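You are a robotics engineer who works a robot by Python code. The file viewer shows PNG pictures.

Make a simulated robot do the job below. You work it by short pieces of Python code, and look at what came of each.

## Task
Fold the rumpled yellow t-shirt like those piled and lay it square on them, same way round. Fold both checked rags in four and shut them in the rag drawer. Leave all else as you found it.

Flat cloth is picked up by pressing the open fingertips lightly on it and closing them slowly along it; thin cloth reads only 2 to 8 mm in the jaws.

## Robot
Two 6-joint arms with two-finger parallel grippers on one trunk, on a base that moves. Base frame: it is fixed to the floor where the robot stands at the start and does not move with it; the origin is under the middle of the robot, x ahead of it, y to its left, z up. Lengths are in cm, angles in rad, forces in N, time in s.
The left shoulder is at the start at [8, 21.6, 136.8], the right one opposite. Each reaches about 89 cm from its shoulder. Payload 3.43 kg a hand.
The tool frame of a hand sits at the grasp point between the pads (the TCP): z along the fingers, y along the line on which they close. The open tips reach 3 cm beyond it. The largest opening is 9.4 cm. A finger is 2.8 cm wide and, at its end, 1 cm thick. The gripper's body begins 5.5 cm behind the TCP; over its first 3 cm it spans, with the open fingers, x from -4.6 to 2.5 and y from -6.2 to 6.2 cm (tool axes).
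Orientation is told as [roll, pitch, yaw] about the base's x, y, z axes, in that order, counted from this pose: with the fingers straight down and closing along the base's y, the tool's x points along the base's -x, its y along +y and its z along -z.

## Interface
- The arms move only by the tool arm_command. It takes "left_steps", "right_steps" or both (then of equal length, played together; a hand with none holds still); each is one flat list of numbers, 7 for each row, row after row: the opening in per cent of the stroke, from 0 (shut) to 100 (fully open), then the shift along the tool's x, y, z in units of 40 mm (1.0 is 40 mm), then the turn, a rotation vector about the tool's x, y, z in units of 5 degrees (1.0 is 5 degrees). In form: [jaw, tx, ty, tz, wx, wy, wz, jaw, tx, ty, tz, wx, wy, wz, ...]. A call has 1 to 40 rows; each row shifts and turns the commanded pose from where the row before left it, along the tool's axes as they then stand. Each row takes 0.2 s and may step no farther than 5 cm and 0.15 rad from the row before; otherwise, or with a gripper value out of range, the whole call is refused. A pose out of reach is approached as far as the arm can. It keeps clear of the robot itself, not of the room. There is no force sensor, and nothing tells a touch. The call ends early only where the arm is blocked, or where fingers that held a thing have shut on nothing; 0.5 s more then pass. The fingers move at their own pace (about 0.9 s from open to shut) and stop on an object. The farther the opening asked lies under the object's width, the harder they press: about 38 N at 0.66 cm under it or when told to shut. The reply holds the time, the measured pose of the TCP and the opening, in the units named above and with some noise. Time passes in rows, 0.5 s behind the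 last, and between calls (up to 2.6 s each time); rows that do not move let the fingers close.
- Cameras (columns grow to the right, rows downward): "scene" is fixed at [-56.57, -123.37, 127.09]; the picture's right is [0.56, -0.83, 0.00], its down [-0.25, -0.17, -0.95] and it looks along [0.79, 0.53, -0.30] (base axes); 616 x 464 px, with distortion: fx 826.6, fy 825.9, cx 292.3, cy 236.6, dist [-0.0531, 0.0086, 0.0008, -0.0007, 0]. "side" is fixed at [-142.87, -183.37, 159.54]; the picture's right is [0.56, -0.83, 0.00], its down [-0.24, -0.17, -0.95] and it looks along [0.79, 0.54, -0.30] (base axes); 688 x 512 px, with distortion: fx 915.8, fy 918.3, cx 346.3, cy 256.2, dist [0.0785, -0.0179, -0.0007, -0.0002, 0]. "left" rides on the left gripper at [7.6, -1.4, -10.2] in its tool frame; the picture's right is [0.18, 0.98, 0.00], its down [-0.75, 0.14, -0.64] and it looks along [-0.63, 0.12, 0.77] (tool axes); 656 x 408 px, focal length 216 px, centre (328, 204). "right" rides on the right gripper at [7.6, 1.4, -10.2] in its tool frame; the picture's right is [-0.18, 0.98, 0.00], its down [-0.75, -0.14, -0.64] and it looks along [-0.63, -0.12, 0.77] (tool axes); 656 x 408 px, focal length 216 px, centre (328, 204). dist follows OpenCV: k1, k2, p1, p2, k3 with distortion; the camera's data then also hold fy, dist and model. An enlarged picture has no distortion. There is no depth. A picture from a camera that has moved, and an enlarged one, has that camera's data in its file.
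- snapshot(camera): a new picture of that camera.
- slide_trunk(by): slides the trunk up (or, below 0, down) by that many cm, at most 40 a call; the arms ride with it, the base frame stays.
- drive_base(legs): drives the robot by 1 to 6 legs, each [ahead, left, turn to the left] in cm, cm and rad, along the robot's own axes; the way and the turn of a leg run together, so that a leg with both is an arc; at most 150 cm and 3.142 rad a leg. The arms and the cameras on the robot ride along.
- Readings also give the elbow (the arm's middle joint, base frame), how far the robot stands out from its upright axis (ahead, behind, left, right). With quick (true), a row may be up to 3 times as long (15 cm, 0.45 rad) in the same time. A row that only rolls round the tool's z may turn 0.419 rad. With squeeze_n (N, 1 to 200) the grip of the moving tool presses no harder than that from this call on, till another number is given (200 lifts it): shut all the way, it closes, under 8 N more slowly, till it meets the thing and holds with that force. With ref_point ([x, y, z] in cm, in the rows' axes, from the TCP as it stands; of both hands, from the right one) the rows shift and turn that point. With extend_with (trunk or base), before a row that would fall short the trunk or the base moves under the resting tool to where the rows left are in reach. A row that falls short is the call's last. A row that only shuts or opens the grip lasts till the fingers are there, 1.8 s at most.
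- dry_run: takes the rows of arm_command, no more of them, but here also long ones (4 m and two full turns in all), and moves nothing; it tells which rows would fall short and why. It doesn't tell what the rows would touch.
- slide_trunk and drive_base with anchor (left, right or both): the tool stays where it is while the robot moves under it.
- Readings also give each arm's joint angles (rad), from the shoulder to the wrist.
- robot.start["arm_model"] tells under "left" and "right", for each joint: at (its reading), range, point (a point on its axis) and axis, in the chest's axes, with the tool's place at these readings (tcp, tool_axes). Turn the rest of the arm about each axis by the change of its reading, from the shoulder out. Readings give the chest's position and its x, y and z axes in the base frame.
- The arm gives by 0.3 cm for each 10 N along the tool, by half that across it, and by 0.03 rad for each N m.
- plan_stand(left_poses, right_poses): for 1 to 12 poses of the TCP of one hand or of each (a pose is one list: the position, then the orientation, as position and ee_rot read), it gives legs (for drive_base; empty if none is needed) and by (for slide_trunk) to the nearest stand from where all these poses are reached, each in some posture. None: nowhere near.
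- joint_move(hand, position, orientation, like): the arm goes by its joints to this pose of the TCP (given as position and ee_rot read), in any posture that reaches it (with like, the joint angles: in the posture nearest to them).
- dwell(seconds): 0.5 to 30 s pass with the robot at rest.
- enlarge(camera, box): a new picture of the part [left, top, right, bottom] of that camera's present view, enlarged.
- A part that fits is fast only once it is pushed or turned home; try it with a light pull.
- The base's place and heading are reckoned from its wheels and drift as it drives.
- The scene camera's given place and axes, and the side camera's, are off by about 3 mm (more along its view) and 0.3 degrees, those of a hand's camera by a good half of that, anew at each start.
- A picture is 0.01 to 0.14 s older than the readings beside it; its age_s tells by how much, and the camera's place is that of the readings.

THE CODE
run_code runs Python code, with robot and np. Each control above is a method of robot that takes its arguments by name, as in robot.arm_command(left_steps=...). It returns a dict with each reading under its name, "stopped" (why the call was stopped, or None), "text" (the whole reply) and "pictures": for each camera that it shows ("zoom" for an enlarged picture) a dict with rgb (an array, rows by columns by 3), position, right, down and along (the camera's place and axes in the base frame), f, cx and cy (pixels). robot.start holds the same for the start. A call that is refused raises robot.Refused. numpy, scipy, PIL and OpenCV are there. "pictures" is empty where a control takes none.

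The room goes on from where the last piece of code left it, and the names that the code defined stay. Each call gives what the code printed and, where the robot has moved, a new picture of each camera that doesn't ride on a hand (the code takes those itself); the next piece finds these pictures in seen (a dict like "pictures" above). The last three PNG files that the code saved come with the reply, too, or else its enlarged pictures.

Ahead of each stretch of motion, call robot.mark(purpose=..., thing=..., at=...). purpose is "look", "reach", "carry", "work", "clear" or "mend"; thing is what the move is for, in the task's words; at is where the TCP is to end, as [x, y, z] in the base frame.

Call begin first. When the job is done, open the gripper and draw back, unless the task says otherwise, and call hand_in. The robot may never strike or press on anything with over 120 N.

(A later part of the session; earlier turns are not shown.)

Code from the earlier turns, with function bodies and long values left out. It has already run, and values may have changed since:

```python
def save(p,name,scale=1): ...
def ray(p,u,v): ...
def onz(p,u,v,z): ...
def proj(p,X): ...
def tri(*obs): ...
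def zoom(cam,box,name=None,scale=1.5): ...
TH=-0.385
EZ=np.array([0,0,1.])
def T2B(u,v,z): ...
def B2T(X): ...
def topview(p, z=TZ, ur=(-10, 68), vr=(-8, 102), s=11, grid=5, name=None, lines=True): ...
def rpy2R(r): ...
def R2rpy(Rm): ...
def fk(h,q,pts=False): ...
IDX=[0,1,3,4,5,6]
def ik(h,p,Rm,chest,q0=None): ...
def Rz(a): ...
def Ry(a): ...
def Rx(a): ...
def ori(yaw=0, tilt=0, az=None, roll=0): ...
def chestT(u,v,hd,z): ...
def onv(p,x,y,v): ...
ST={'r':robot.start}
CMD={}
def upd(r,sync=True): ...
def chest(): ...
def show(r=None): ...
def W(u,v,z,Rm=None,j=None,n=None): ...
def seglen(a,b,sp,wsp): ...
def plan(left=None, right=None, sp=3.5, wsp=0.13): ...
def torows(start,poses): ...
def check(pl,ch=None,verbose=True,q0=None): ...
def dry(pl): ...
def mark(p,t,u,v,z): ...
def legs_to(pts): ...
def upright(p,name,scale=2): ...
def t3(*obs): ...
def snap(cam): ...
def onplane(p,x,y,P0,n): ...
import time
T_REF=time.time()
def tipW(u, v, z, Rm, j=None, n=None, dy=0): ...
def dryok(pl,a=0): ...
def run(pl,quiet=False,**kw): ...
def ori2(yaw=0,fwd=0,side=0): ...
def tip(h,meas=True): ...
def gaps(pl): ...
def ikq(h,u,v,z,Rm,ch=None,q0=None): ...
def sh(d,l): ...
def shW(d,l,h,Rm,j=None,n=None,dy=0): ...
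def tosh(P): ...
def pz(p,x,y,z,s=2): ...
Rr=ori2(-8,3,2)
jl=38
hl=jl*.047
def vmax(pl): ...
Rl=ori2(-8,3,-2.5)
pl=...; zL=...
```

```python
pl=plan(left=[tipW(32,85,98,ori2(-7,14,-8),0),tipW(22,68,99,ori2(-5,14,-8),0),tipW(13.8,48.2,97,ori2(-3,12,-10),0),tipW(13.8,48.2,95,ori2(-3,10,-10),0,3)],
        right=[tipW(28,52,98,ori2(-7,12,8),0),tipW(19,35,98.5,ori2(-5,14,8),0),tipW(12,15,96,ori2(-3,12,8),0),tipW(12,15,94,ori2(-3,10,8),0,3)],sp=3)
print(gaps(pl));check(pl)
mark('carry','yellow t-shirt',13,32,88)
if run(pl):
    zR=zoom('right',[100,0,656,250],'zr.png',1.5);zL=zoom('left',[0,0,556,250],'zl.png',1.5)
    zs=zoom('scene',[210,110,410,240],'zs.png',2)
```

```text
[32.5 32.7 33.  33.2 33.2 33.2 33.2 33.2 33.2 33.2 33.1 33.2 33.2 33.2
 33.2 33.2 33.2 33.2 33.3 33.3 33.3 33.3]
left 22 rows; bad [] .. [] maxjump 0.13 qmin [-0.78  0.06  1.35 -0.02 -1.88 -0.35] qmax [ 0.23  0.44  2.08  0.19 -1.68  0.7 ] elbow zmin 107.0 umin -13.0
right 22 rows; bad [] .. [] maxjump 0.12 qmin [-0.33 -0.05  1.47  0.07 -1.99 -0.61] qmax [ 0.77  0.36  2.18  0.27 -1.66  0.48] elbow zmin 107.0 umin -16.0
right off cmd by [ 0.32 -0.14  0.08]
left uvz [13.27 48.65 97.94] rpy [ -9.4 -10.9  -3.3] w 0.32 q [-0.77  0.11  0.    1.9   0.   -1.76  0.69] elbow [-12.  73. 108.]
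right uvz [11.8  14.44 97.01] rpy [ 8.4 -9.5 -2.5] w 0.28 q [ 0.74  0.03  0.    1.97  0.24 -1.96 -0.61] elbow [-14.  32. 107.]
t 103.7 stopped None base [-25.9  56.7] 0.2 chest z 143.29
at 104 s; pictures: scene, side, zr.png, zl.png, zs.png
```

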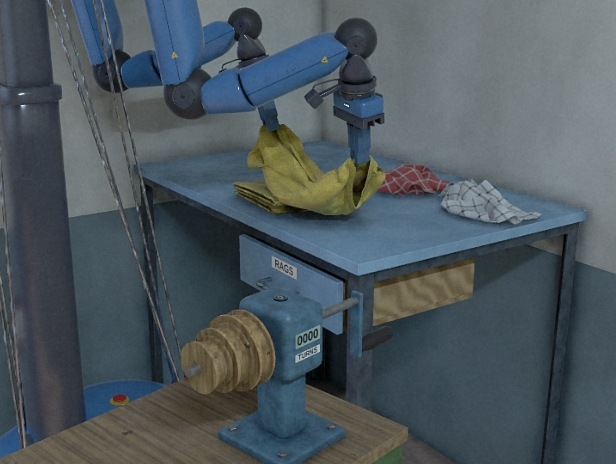

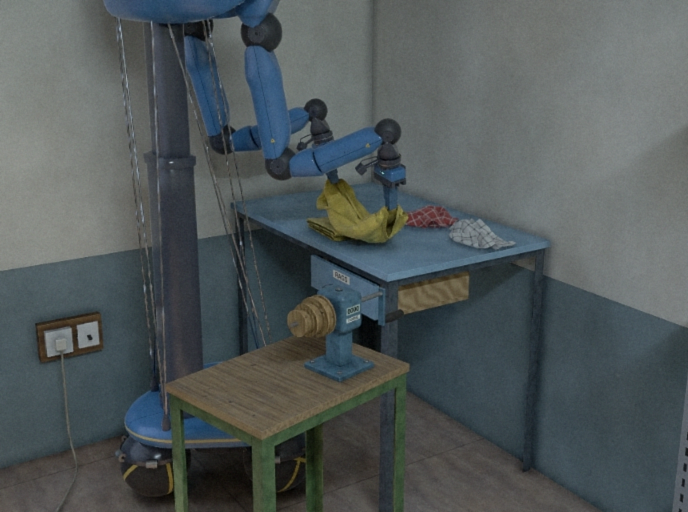

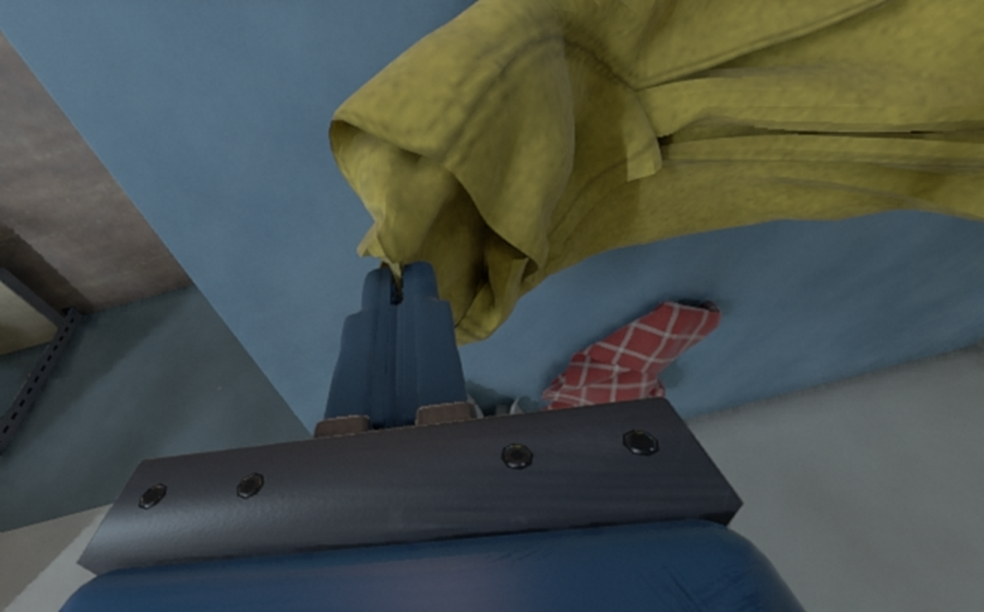

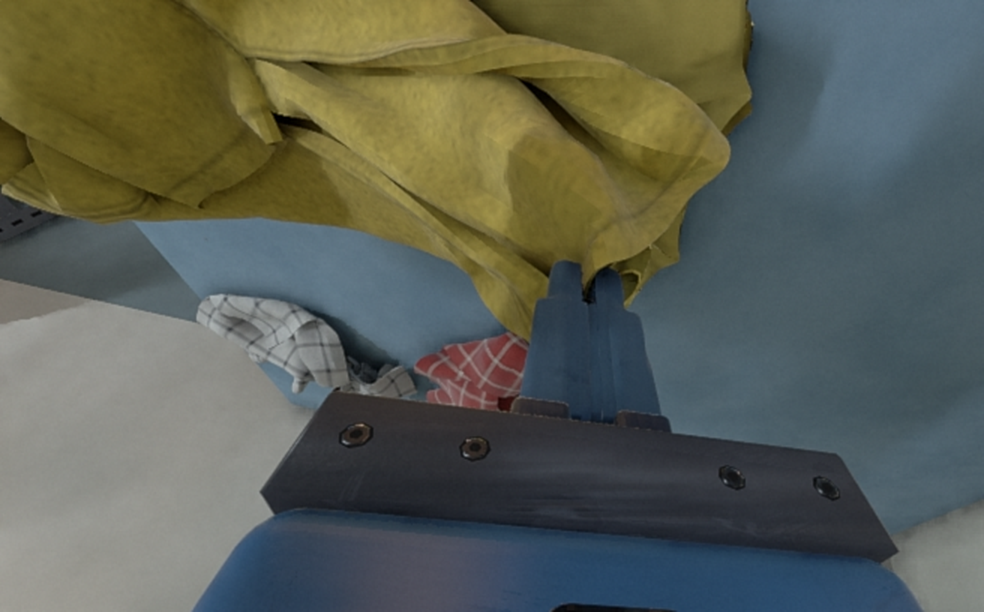

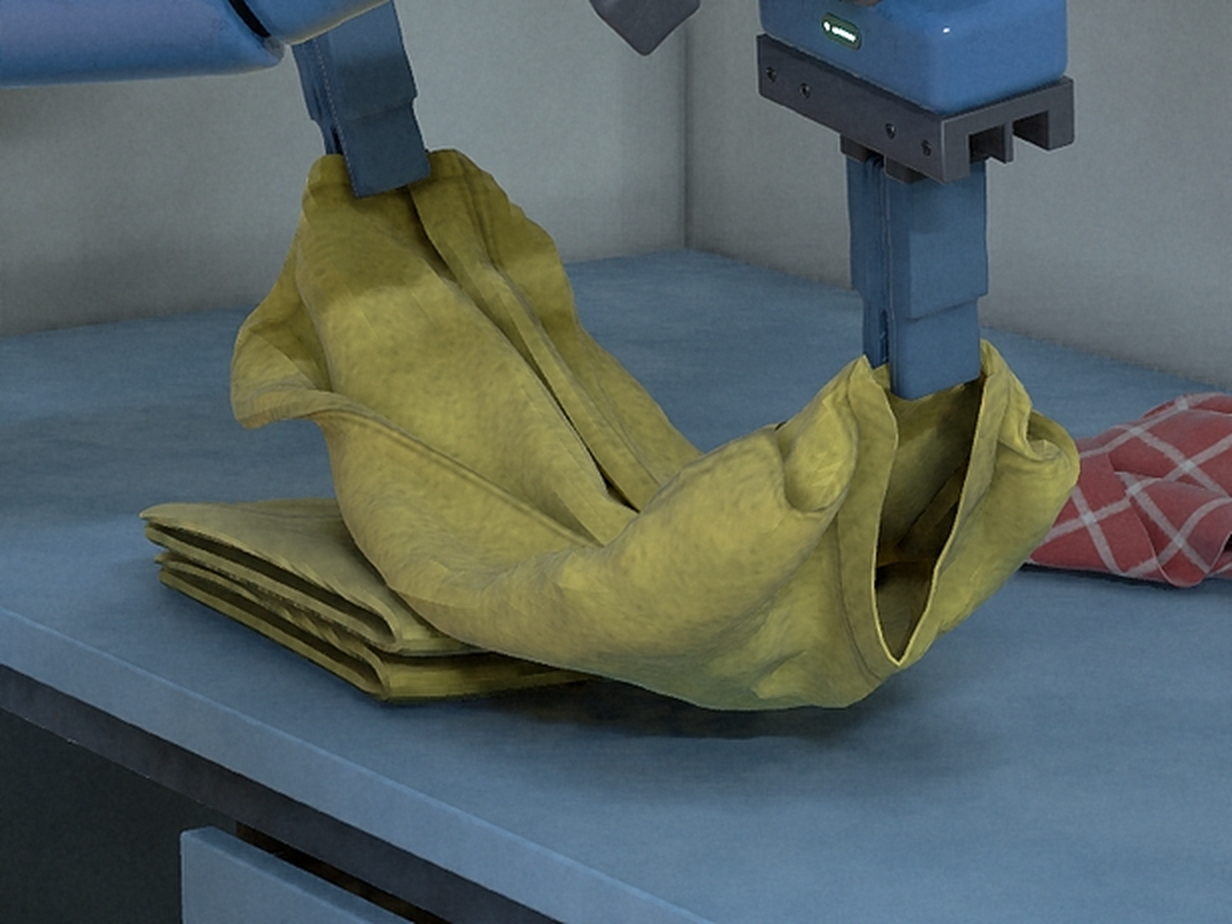

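```python
pl=plan(left=[tipW(13.8,47.6,90.5,ori2(-3,-2,-8),0),tipW(13.8,48.0,87,ori2(-3,-4,-8),0),tipW(13.8,48.6,84.9,ori2(-3,-2,-12),0,2)],
        right=[tipW(11.9,16,89.5,ori2(-3,4,8),0),tipW(11.8,15.3,85,ori2(-3,2,10),0),tipW(11.7,14.2,81.8,ori2(-3,0,12),0,2)],sp=2)
print(gaps(pl));check(pl)
if run(pl):
    zR=zoom('right',[100,0,656,250],'zr.png',1.5);zL=zoom('left',[0,0,556,250],'zl.png',1.5)
    zs=zoom('scene',[210,130,400,250],'zs.png',2)
```

```text
[32.7 32.2 31.7 32.1 32.4 32.8 33.7 34.6]
left 8 rows; bad [] .. [] maxjump 0.09 qmin [-0.74  0.14  1.53  0.05 -1.78  0.62] qmax [-0.66  0.21  1.82  0.19 -1.58  0.69] elbow zmin 108.0 umin -11.0
right 8 rows; bad [] .. [] maxjump 0.09 qmin [ 0.68  0.02  1.49  0.16 -1.93 -0.66] qmax [ 0.73  0.1   1.93  0.21 -1.74 -0.58] elbow zmin 107.0 umin -14.0
left uvz [13.91 49.29 87.94] rpy [-12.1   1.1  -3. ] w 0.32 q [-0.66  0.15  0.    1.54  0.18 -1.58  0.62] elbow [-11.  73. 108.]
right uvz [11.95 13.49 84.84] rpy [12.2  1.1 -2.6] w 0.28 q [ 0.73  0.12  0.    1.48  0.16 -1.74 -0.66] elbow [-12.  30. 108.]
t 106.5 stopped None base [-25.9  56.7] 0.2 chest z 143.29
at 107 s; pictures: scene, side, zr.png, zl.png, zs.png
```

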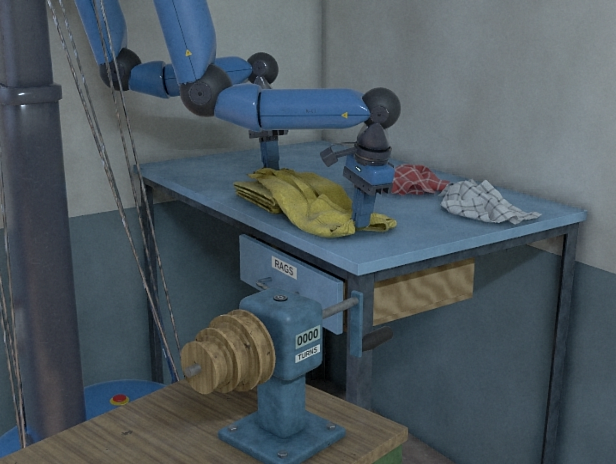

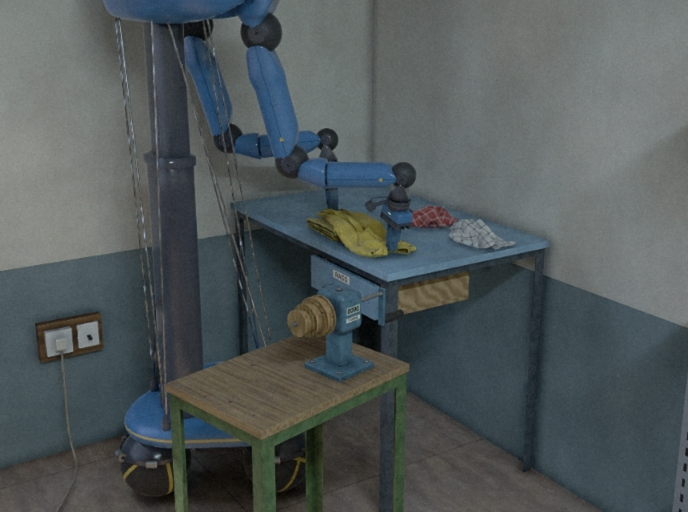

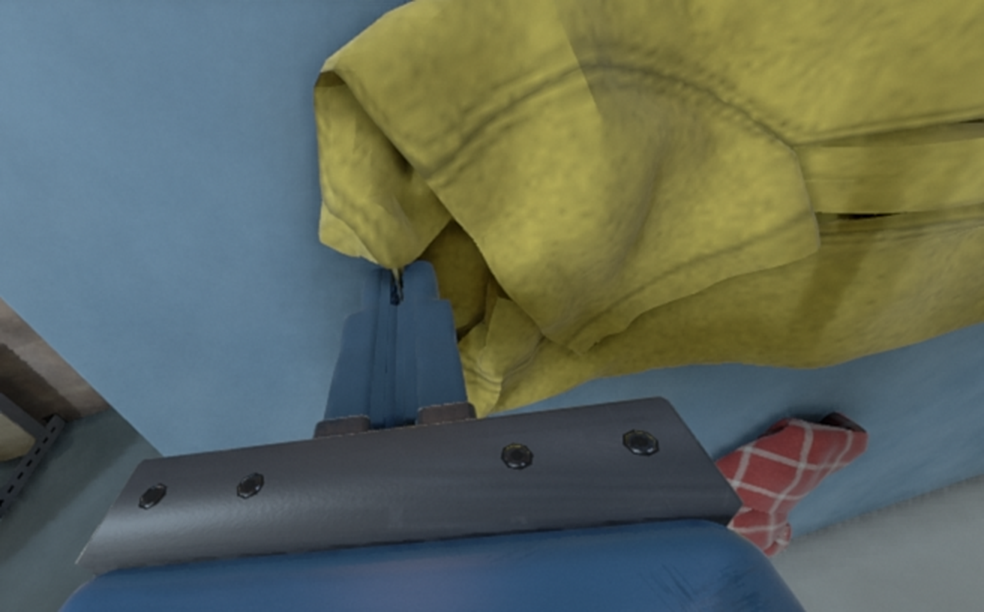

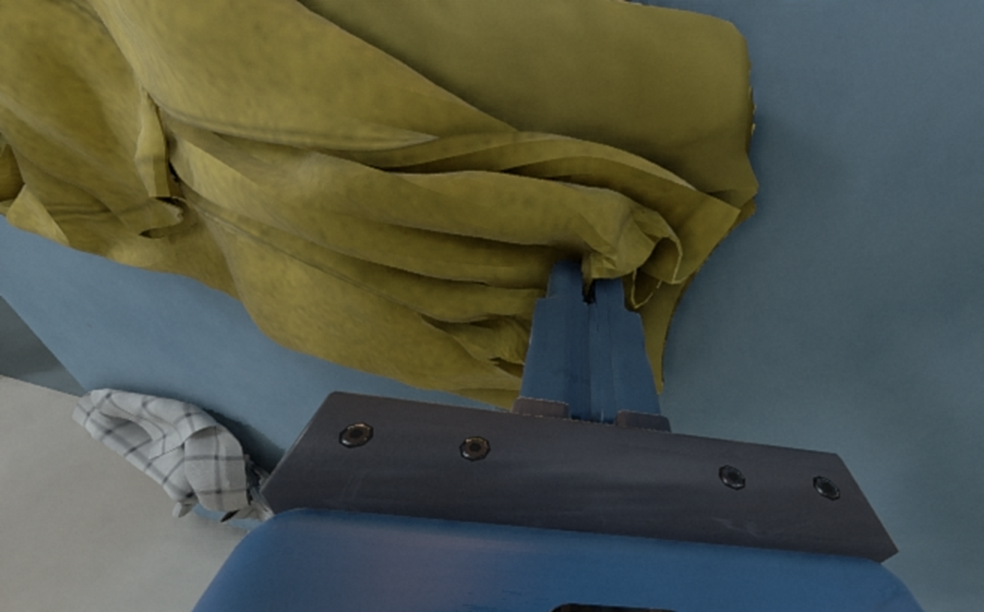

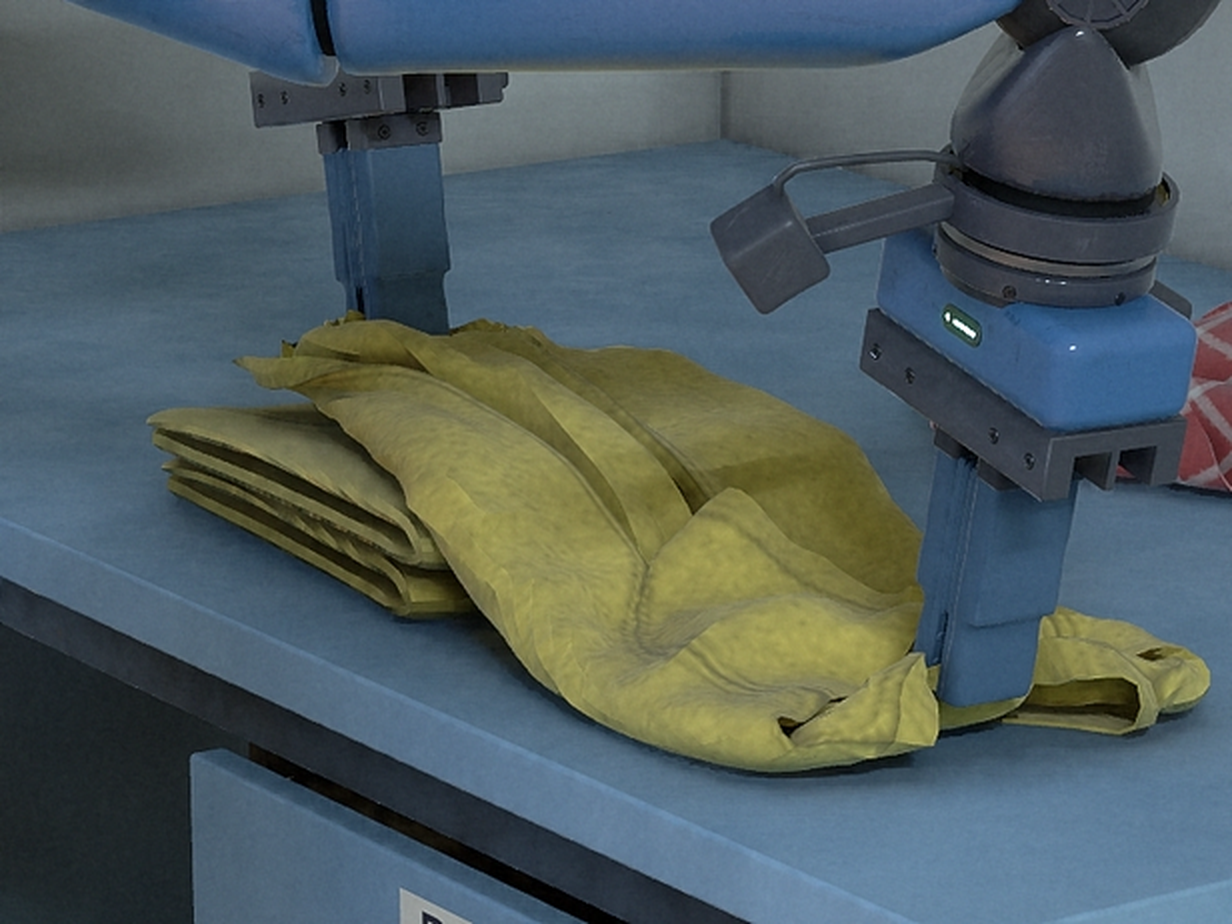

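```python
mark('clear','yellow t-shirt',7,32,100)
Rl=ori2(-3,-2,-12);Rr=ori2(-3,0,12)
pl=plan(left=[tipW(13.8,49.6,84.9,Rl,24,3),tipW(13.8,50.8,85.3,Rl,26),tipW(13,51,91,ori2(-3,4,-8),40),tipW(6,50,97,ori2(-10,9,-2),60)],
        right=[tipW(11.7,13.2,81.6,Rr,24,3),tipW(11.7,11.6,81.9,Rr,26),tipW(11,12,89,ori2(-3,6,8),40),tipW(5,17,96,ori2(8,12,3),60)],sp=3)
check(pl)
if run(pl):
    R5=snap('right');L5=snap('left')
    zR=zoom('right',[170,0,620,230]);zL=zoom('left',[30,0,480,230])
    a=topview(zL,z=84.3,ur=(0,28),vr=(24,60),s=26,name='t1.png');b=topview(zR,z=81,ur=(0,28),vr=(4,40),s=26,name='t2.png')
    zs=zoom('scene',[222,150,402,250],'zs.png',2)
```

```text
left 11 rows; bad [] .. [] maxjump 0.08 qmin [-0.94  0.04  1.54 -0.12 -1.98  0.58] qmax [-0.62  0.15  2.07  0.19 -1.58  0.71] elbow zmin 107.0 umin -15.0
right 11 rows; bad [] .. [] maxjump 0.13 qmin [ 0.74 -0.19  1.43  0.15 -1.96 -0.89] qmax [ 0.84  0.16  2.26  0.21 -1.73 -0.66] elbow zmin 107.0 umin -20.0
right off cmd by [ 0.33 -0.09  0.18]
left uvz [ 5.49 50.17 99.96] rpy [ -0.4  -9.4 -10.3] w 5.6 q [-0.95  0.04  0.    2.07 -0.12 -1.98  0.71] elbow [-15.  75. 107.]
right uvz [ 4.7  16.75 99.11] rpy [  1.3 -12.    8.5] w 5.64 q [ 0.83 -0.18  0.    2.25  0.2  -1.97 -0.88] elbow [-20.  37. 107.]
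t 109.3 stopped None base [-25.9  56.7] 0.2 chest z 143.29
at 109 s; pictures: scene, side, t1.png, t2.png, zs.png
```

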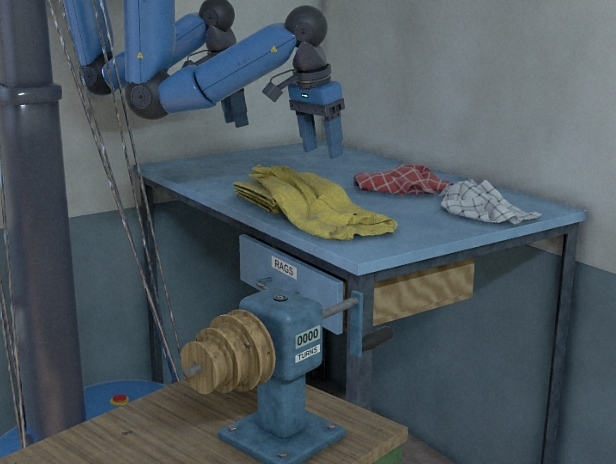

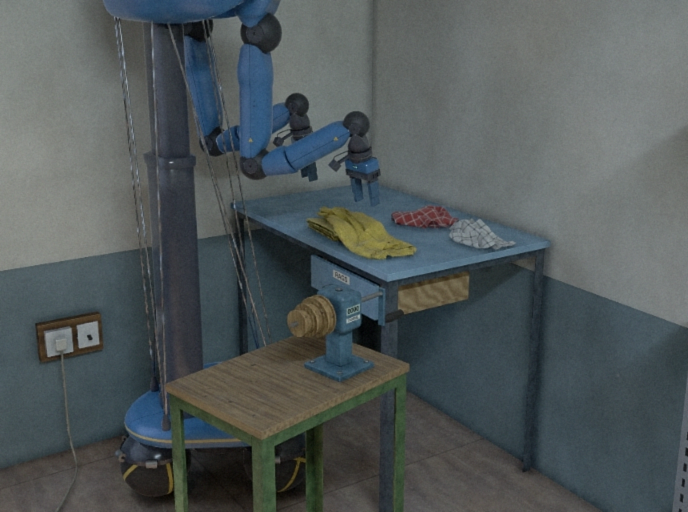

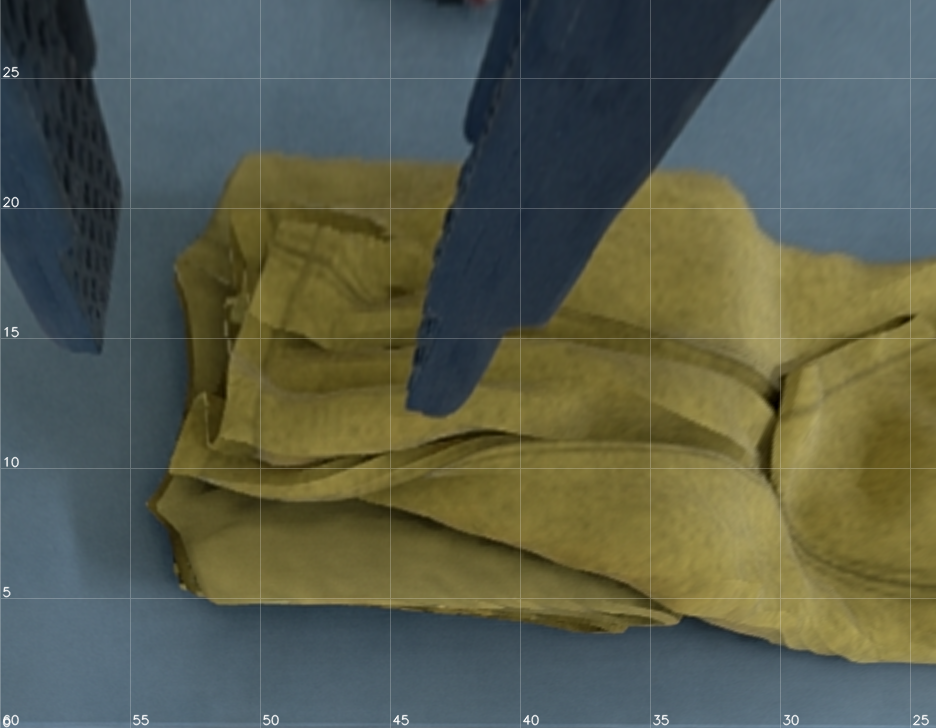

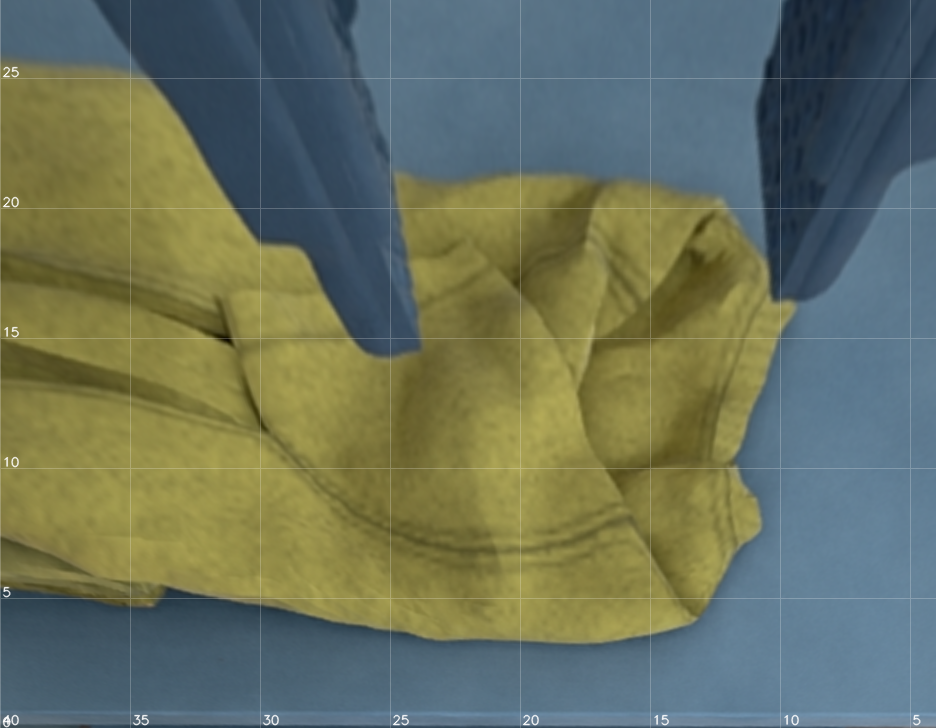

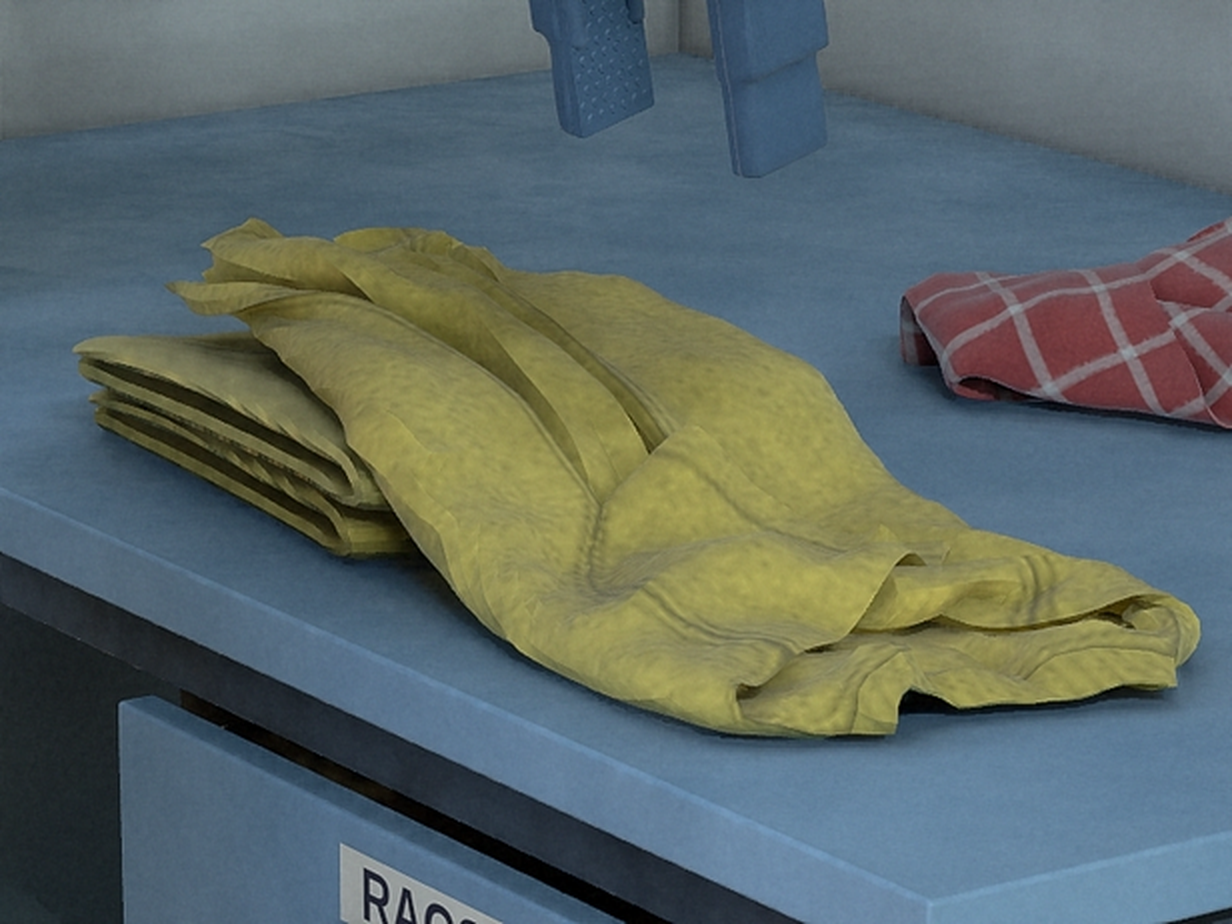

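```python
z1=zoom('left',[240,20,400,190],'z1.png',2)
z2=zoom('scene',[235,155,305,200],'z2.png',2)
z3=zoom('right',[430,20,620,170],'z3.png',2)
print((time.time()-T_REF)/60)
```

```text
34.39008115530014
at 109 s; pictures: z1.png, z2.png, z3.png
```

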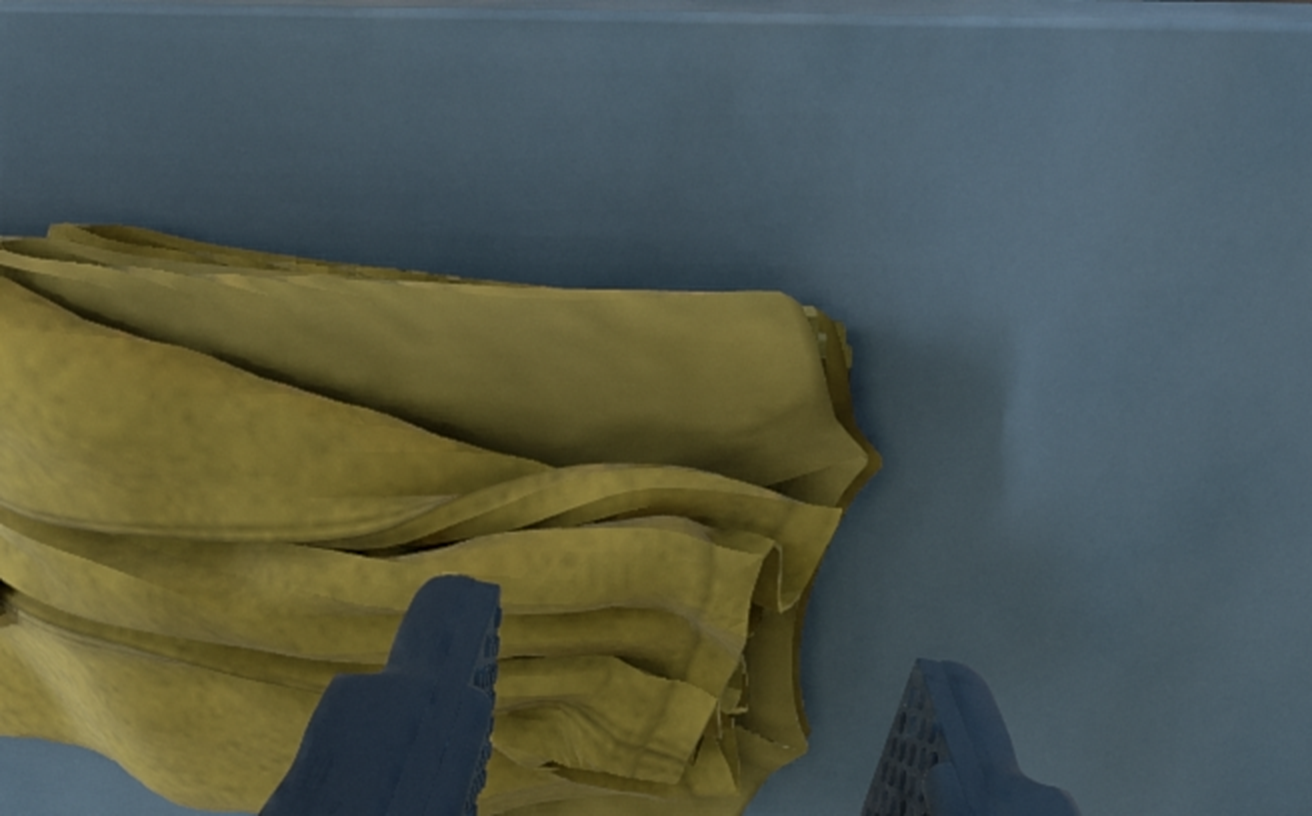

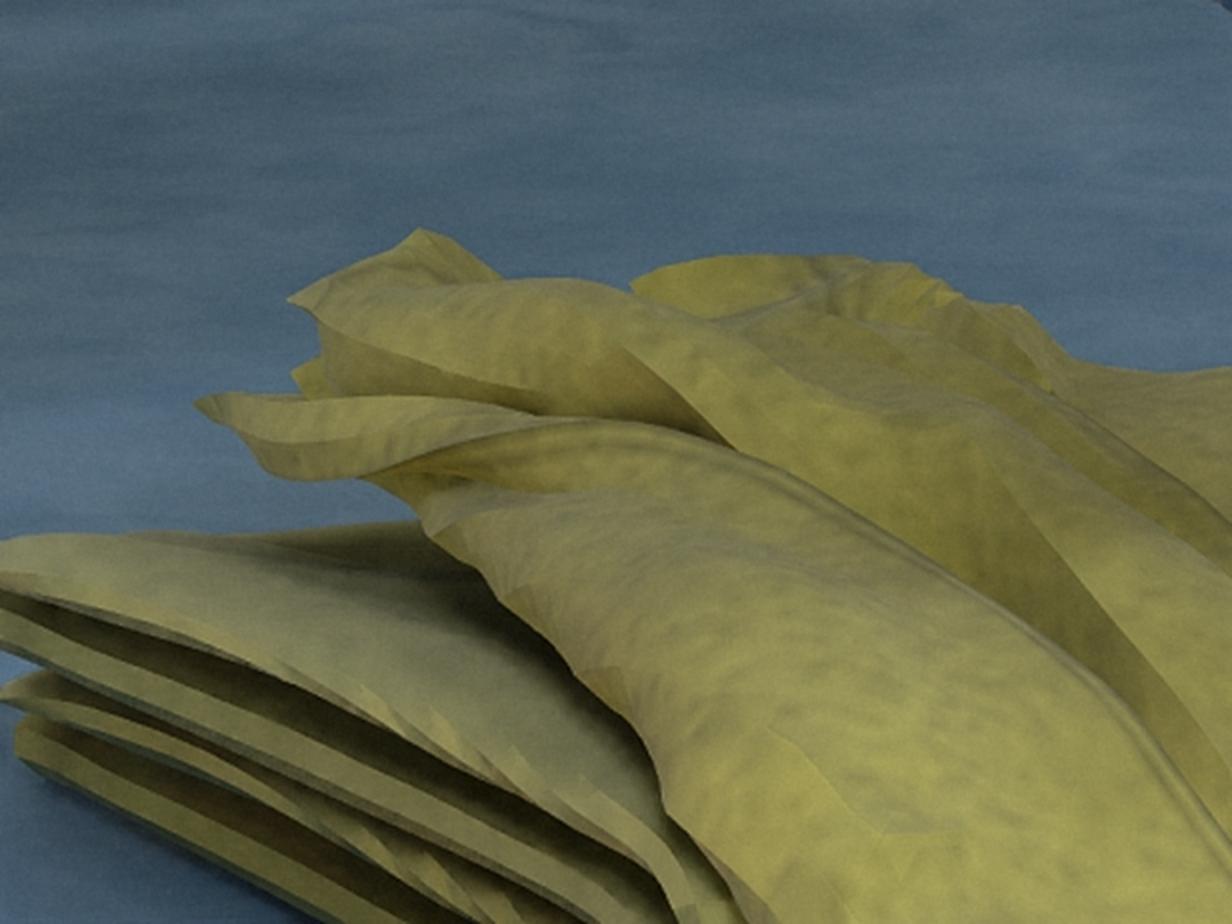

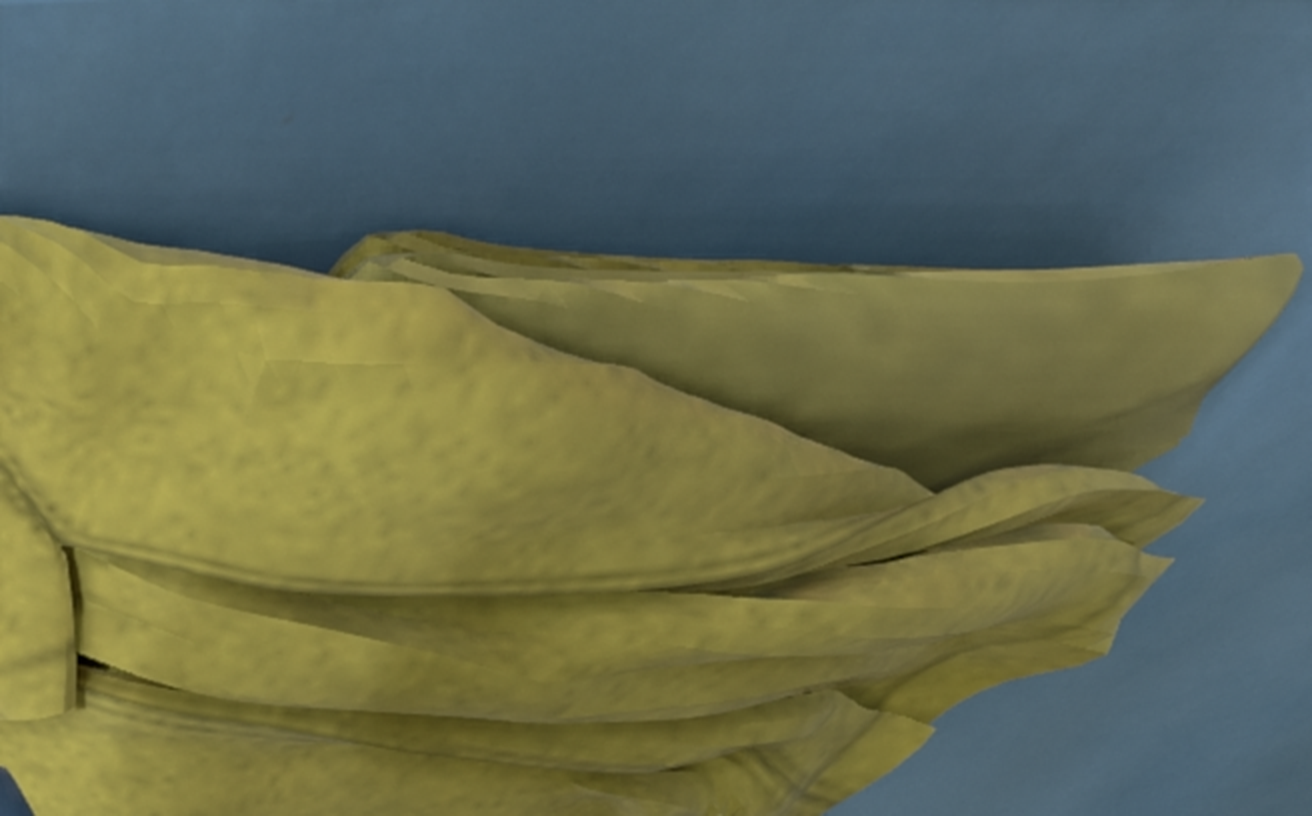

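```python
for nm,a,b,c in [('corner',(840,510),(1203,500),(195,403)),('ridge',(762,555),(1172,560),(290,300)),('peak',(746,637),(1108,652),(420,230)),('far flap',(716,697),(935,728),(633,282)),('flap bulge',(660,465),(1060,465),(330,480)),('cross',(555,467),(935,492),(380,480)),('pile corner',(795,297),(1298,257),(0,570))]:
    print(nm,t3((z1,*a),(z3,*b)),t3((z1,*a),(z2,*c)))
print('valley',t3((z1,783,610),(z2,293,375)))
```

```text
corner (array([ 9.57, 53.42, 84.89]), [0.02, 0.02]) (array([ 9.72, 53.54, 84.27]), [0.16, 0.16])
ridge (array([ 9.85, 51.49, 86.57]), [0.04, 0.04]) (array([ 9.99, 51.57, 85.99]), [0.16, 0.16])
peak (array([11.64, 51.18, 87.35]), [0.02, 0.02]) (array([11.81, 51.26, 86.77]), [0.19, 0.19])
far flap (array([14.38, 50.46, 86.39]), [0.06, 0.06]) (array([14.54, 50.51, 85.87]), [0.15, 0.15])
flap bulge (array([ 8.43, 48.98, 85.02]), [0.02, 0.02]) (array([ 8.82, 48.93, 84.2 ]), [0.01, 0.01])
cross (array([ 8.65, 46.44, 85.13]), [0.17, 0.17]) (array([ 8.34, 46.53, 84.86]), [0.25, 0.25])
pile corner (array([ 5.19, 52.02, 83.45]), [0.0, 0.0]) (array([ 5.55, 52.  , 82.8 ]), [0.13, 0.13])
valley (array([11.31, 52.47, 85.08]), [0.92, 0.92])
at 109 s; pictures: none, as the robot has not moved
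```

```python
mark('mend','yellow t-shirt',8.5,50.5,87.3)
Rg=ori(80,35,az=-10)
pl=plan(left=[tipW(5.5,51.2,90,ori(70,25,az=-10),28),tipW(8.2,50.8,85.9,Rg,28,2),tipW(10,50.5,85.0,Rg,28,3)],sp=3,wsp=.14)
check(pl)
if run(pl):
    print(tip('left'),tip('left',False))
    z1=zoom('left',[228,60,428,200],'z1.png',1.5);z2=zoom('scene',[228,150,298,200],'z2.png',1.5);z3=zoom('right',[430,20,620,170],'z3.png',1.5)
```

```text
left 16 rows; bad [] .. [] maxjump 0.16 qmin [-1.11 -0.2   1.77 -0.5  -1.93  0.84] qmax [-0.95  0.01  2.08 -0.12 -1.22  2.56] elbow zmin 107.0 umin -20.0
DRY: left hand would fall short: row 12, 13 (row 12: the arm would meet the robot's body; short by 2.0 cm and 0.105 rad; another posture of the arm reaches the last pose; with extend_with the robot looks for a place from which the rows are in reach)
not run from row 0
at 109 s; pictures: scene, side
```

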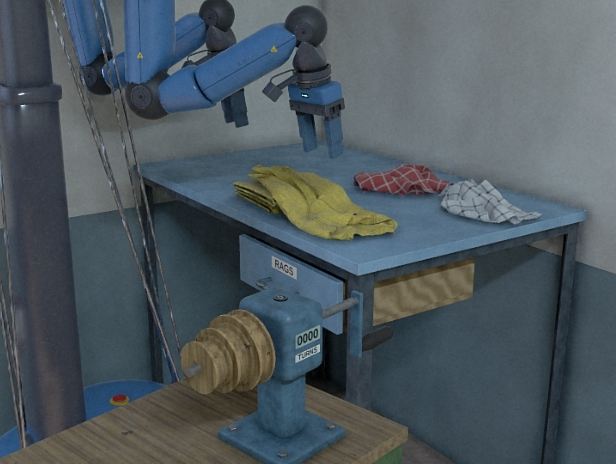

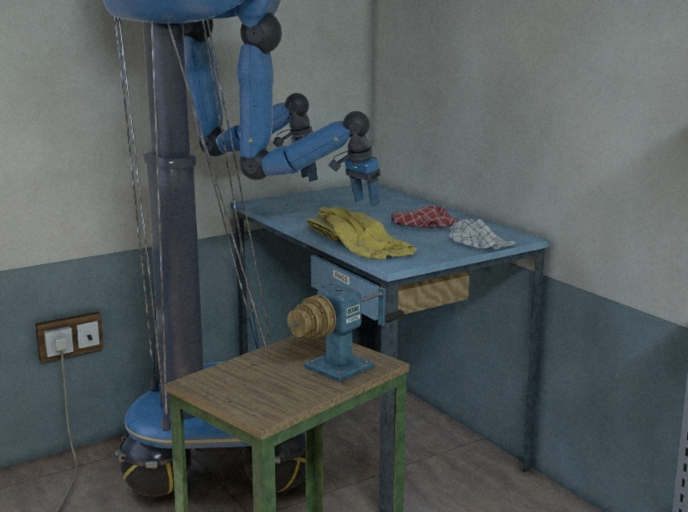

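```python
def segd(a,b,c,d):
    s=np.linspace(0,1,9)[:,None];P=a+s*(b-a);v=d-c
    t=np.clip(((P-c)@v)/max(v@v,1e-9),0,1)[:,None];return np.linalg.norm(P-(c+t*v),axis=1).min()
def caps(h,q,ch):
    p,Rm,P=fk(h,q,True);f=lambda x:ch[0]+ch[1]@x
    t=lambda x,y,z:f(p+Rm@np.array([x,y,z]));s=-1 if h=='left' else 1
    return [(f(P[1]),f(P[3]),6),(f(P[3]),f(P[4]),5.5),(f(P[4]),f(P[5]),4.5),(f(P[5]),t(0,0,-13),4.5),(t(0,-4,-8.5),t(0,4,-8.5),3.4),(t(-3.5,0,-8),t(-3.5,0,-14),2.2),(t(7.6,s*1.4,-10.2),t(7.6,s*1.4,-12),2.4),(t(0,0,-5),t(0,0,2),1.8)]
def bodycaps(ch):
    o=np.array([ch[0][0],ch[0][1],0.]);Rm=ch[1];out=[(o+EZ*30,o+EZ*ch[0][2],7.5)]
    for sx,sy in ((1,1),(1,-1)): out.append((o+Rm@np.array([20*sx,18*sy,33.]),o+Rm@np.array([8*sx,7*sy,ch[0][2]+5]),1))
    return out
def clear(A,B): return min(segd(a[0],a[1],b[0],b[1])-a[2]-b[2] for a in A for b in B)
def evalseq(seq,ch,q0=None,verbose=False):
    q=dict(q0 or {h:np.array(ST['r'][h+'_joint angles']) for h in('left','right')});E=0;C=99;Bc=99;bc=bodycaps(ch)
    for st in seq:
        cp={}
        for h,w in st.items():
            qq,e=ik(h,w['p'],w['R'],ch,q[h]);q[h]=qq;E=max(E,e);cp[h]=caps(h,qq,ch);b=clear(cp[h][1:],bc);Bc=min(Bc,b)
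            if verbose: print('  ',h,qq[IDX].round(2),round(e,1),'body',round(b,1),end='')
        if len(cp)==2:
            c=clear(cp['left'],cp['right']);C=min(C,c)
            if verbose: print(' arms',round(c,1),end='')
        if verbose: print()
    return round(E,1),round(C,1),round(Bc,1)
ch0=chest()
print('fail case body',evalseq([{'left':tipW(8.2,50.8,85.9,Rg)}],ch0,{'left':np.array([-1,-.1,0,1.9,-.4,-1.3,2.4])}),'ok case',evalseq([{'left':tipW(10,50.5,85,Rg)}],ch0,{'left':np.array([-1,-.1,0,1.9,-.4,-1.3,2.4])}))
fold=[{'left':tipW(18.6,13,80.3,ori2(178,-3,0)),'right':tipW(5.9,14,80.3,ori2(-2,10,0))},
      {'left':tipW(19.3,22,96,ori2(178,0,-20)),'right':tipW(5.8,23,96,ori2(-2,18,-8))},
      {'left':tipW(20,33,100.5,ori2(178,3,-35)),'right':tipW(6,34,100.5,ori2(-2,22,-15))},
      {'left':tipW(20.7,47.4,87.5,ori2(178,-3,-42)),'right':tipW(6.6,48.2,87.5,ori2(-2,15,-25))}]
fix=[{'left':tipW(8.2,50.8,85.9,ori(-100,35,az=-10))},{'left':tipW(2,50.5,85.5,ori(-100,15,az=-10))}]
q0={'left':np.array([0,.3,0,1.4,0,-1.5,-2.2]),'right':np.array([0,.2,0,1.5,0,-1.5,0])}
for u,v,hd in ((-30,56,-40),(-33,54,-35),(-34,52,-45),(-36,50,-35),(-32,50,-50),(-36,54,-45),(-30,60,-50)):
    for cz in (143.3,139):
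        print(u,v,hd,cz,evalseq(fold,chestT(u,v,hd,cz),q0),evalseq(fix,chestT(u,v,hd,cz),{'left':np.array([0,0,0,2,0,-1.5,-1])}))
```

```text
fail case body (0.0, 99, np.float64(-4.5)) ok case (0.0, 99, np.float64(-4.4))
-30 56 -40 143.3 (4.5, np.float64(-1.0), np.float64(-4.5)) (0.0, 99, np.float64(1.2))
-30 56 -40 139 (2.5, np.float64(0.3), np.float64(-4.2)) (0.0, 99, np.float64(1.4))
-33 54 -35 143.3 (5.8, np.float64(-1.6), np.float64(-2.4)) (0.0, 99, np.float64(2.5))
-33 54 -35 139 (3.9, np.float64(-0.2), np.float64(-2.6)) (0.0, 99, np.float64(2.7))
-34 52 -45 143.3 (2.9, np.float64(-5.1), np.float64(-3.8)) (0.0, 99, np.float64(4.9))
-34 52 -45 139 (1.0, np.float64(-3.3), np.float64(-2.7)) (0.0, 99, np.float64(5.1))
-36 50 -35 143.3 (4.6, np.float64(-4.4), np.float64(-3.1)) (0.0, 99, np.float64(4.6))
-36 50 -35 139 (2.7, np.float64(-2.6), np.float64(-2.4)) (0.0, 99, np.float64(4.7))
-32 50 -50 143.3 (4.7, np.float64(-7.7), np.float64(-5.0)) (0.0, 99, np.float64(5.6))
-32 50 -50 139 (2.8, np.float64(-6.0), np.float64(-5.0)) (0.0, 99, np.float64(5.8))
-36 54 -45 143.3 (4.1, np.float64(-3.9), np.float64(-2.4)) (0.0, 99, np.float64(4.9))
-36 54 -45 139 (2.1, np.float64(-2.1), np.float64(-1.1)) (0.0, 99, np.float64(5.0))
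-30 60 -50 143.3 (4.2, np.float64(-0.6), np.float64(-3.8)) (0.0, 99, np.float64(1.7))
-30 60 -50 139 (2.2, np.float64(0.6), np.float64(-3.6)) (0.0, 99, np.float64(2.0))
at 109 s; pictures: none, as the robot has not moved
```

```python
A=[{'left':tipW(18.6,13,80.3,ori2(178,0,-3)),'right':tipW(5.9,14,80.3,ori2(-2,10,-2))},
   {'left':tipW(19.3,19,92,ori2(178,0,-16)),'right':tipW(5.8,20,92,ori2(-2,16,-8))},
   {'left':tipW(19.8,26,99,ori2(178,3,-30)),'right':tipW(6,27,99,ori2(-2,24,-12))}]
Bq=[{'left':tipW(19.8,40,99,ori2(178,3,-30)),'right':tipW(6,41,99,ori2(-2,24,-12))},
   {'left':tipW(20.7,47.4,87.5,ori2(178,0,-42)),'right':tipW(6.6,48.2,87.5,ori2(-2,18,-25))}]
for u,v,hd in ((-31,47,-35),(-31,47,-25),(-33,47,-45),(-29,49,-30),(-34,45,-30)):
    for cz in (143.3,140):
        print(u,v,hd,cz,evalseq(A,chestT(u,v,hd,cz),q0),evalseq(Bq,chestT(u,v+14,hd,cz),q0),evalseq(fix,chestT(u,v,hd,cz),{'left':np.array([0,0,0,2,0,-1.5,-1])}))
evalseq(A,chestT(-31,47,-35,143.3),q0,True);evalseq(Bq,chestT(-31,61,-35,143.3),q0,True)
```

```text
-31 47 -35 143.3 (0.0, np.float64(3.3), np.float64(-2.3)) (0.0, np.float64(2.5), np.float64(-5.3)) (0.0, 99, np.float64(4.1))
-31 47 -35 140 (0.0, np.float64(3.3), np.float64(-2.4)) (0.0, np.float64(3.3), np.float64(-5.5)) (0.0, 99, np.float64(4.3))
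-31 47 -25 143.3 (2.4, np.float64(2.2), np.float64(-0.9)) (0.0, np.float64(3.5), np.float64(-4.2)) (0.0, 99, np.float64(2.6))
-31 47 -25 140 (0.9, np.float64(2.8), np.float64(-1.0)) (0.0, np.float64(4.2), np.float64(-4.4)) (0.0, 99, np.float64(2.8))
-33 47 -45 143.3 (0.0, np.float64(3.3), np.float64(-3.5)) (0.0, np.float64(0.6), np.float64(-3.7)) (0.0, 99, np.float64(4.9))
-33 47 -45 140 (0.0, np.float64(3.3), np.float64(-3.6)) (0.0, np.float64(1.5), np.float64(-3.7)) (0.0, 99, np.float64(4.9))
-29 49 -30 143.3 (1.4, np.float64(2.6), np.float64(-1.1)) (0.0, np.float64(4.5), np.float64(-4.7)) (0.0, 99, np.float64(1.4))
-29 49 -30 140 (0.0, np.float64(3.3), np.float64(-1.1)) (0.0, np.float64(5.1), np.float64(-4.8)) (0.0, 99, np.float64(1.6))
-34 45 -30 143.3 (1.1, np.float64(2.7), np.float64(-2.0)) (0.0, np.float64(1.5), np.float64(-4.6)) (0.0, 99, np.float64(4.9))
-34 45 -30 140 (0.0, np.float64(3.3), np.float64(-2.1)) (0.0, np.float64(2.3), np.float64(-4.8)) (0.0, 99, np.float64(5.0))
   left [-0.37  0.73  0.46  0.03 -1.15 -2.21] 0.0 body 15.5   right [-0.36  0.13  1.42  0.01 -1.37 -0.22] 0.0 body 2.0 arms 3.3
   left [-0.22  0.32  1.5   0.19 -1.62 -2.31] 0.0 body 6.5   right [-0.57  0.04  1.87 -0.13 -1.63 -0.01] 0.0 body 0.1 arms 5.3
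   left [-0.02  0.13  1.93  0.39 -1.68 -2.45] 0.0 body 4.7   right [-0.82  0.03  2.06 -0.29 -1.72  0.19] 0.0 body -2.3 arms 6.3
   left [-0.02  0.13  1.93  0.39 -1.68 -2.45] 0.0 body 4.7   right [-0.82  0.03  2.06 -0.29 -1.72  0.19] 0.0 body -2.3 arms 6.3
   left [ 0.29 -0.03  1.65  0.7  -1.4  -2.9 ] 0.0 body 5.0   right [-1.09  0.17  1.51 -0.53 -1.61  0.55] 0.0 body -5.3 arms 2.5
at 109 s; pictures: none, as the robot has not moved
```

```python
hold={h:dict(p=CMD[h][0],R=CMD[h][1]) for h in('left','right')}
for s in (.25,.5,.75,1):
    evalseq([hold],chestT(-25.9-7.1*s,56.7-9.7*s,-35*s,143.3),None,True)
b=ST['r']['robot x, y, heading']
def arcleg(u,v,hd):
    x,y,h=ST['r']['robot x, y, heading'];P=T2B(u,v,0);d=(Rz(-h)@(P-np.array([x,y,0])))[:2];a=TH+np.radians(hd)-h
    if abs(a)>1e-3:
        M=np.array([[np.sin(a),-(1-np.cos(a))],[1-np.cos(a),np.sin(a)]])/a;d=np.linalg.solve(M,d)
    return [float(d[0]),float(d[1]),float(a)]
print(arcleg(-33,47,-35))
# check of the arc model on the first drive
a=-.384;M=np.array([[np.sin(a),-(1-np.cos(a))],[1-np.cos(a),np.sin(a)]])/a
print(np.array([-.15,-.44])+M@[26.72,.72]+(Rz(-.385)@[24,21,0])[:2])
```

```text
left [-0.74 -0.07  2.19 -0.11 -1.99  0.67] 0.0 body -1.4   right [ 0.45 -0.14  2.21  0.17 -1.92 -0.68] 0.0 body 4.9 arms 18.4
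   left [-0.52 -0.18  2.3  -0.1  -1.98  0.6 ] 0.0 body 0.9   right [ 0.13 -0.05  2.13  0.14 -1.9  -0.52] 0.0 body 4.6 arms 19.4
   left [-0.25 -0.3   2.39 -0.08 -1.95  0.5 ] 0.0 body 3.5   right [-0.15  0.05  2.01  0.12 -1.87 -0.41] 0.0 body 3.3 arms 19.4
   left [ 0.1  -0.41  2.47 -0.05 -1.9   0.32] 0.0 body 5.2   right [-0.38  0.17  1.86  0.1  -1.83 -0.34] 0.0 body 2.0 arms 19.4
[-3.8965616107133534, -11.595042702791506, -0.6148652381980153]
[56.18460771  5.64427443]
at 109 s; pictures: none, as the robot has not moved
```

```python
mark('mend','yellow t-shirt',8.5,50.5,87.3)
r=robot.drive_base(legs=[arcleg(-33,47,-35)],anchor='both');upd(r);show()
L5=snap('left');R5=snap('right')
z1=zoom('left',[240,20,400,190],'z1.png',1.5);z3=zoom('right',[430,20,620,170],'z3.png',1.5)
print('pile corner now',pz(z1,795,297,83.45))
```

```text
left uvz [ 5.73 50.27 99.97] rpy [ -0.3  -9.5 -10.3] w 5.6 q [ 0.09 -0.41  0.    2.47 -0.05 -1.9   0.32] elbow [-24.  66. 109.]
right uvz [ 5.14 16.82 99.09] rpy [  1.6 -12.    8.5] w 5.64 q [-0.38  0.18  0.    1.85  0.11 -1.84 -0.34] elbow [-28.  23. 108.]
t 114.8 stopped None base [-32.7  46.9] -34.8 chest z 143.29
pile corner now [ 5.5 52.1 83.4]
at 115 s; pictures: scene, side, z1.png, z3.png
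```

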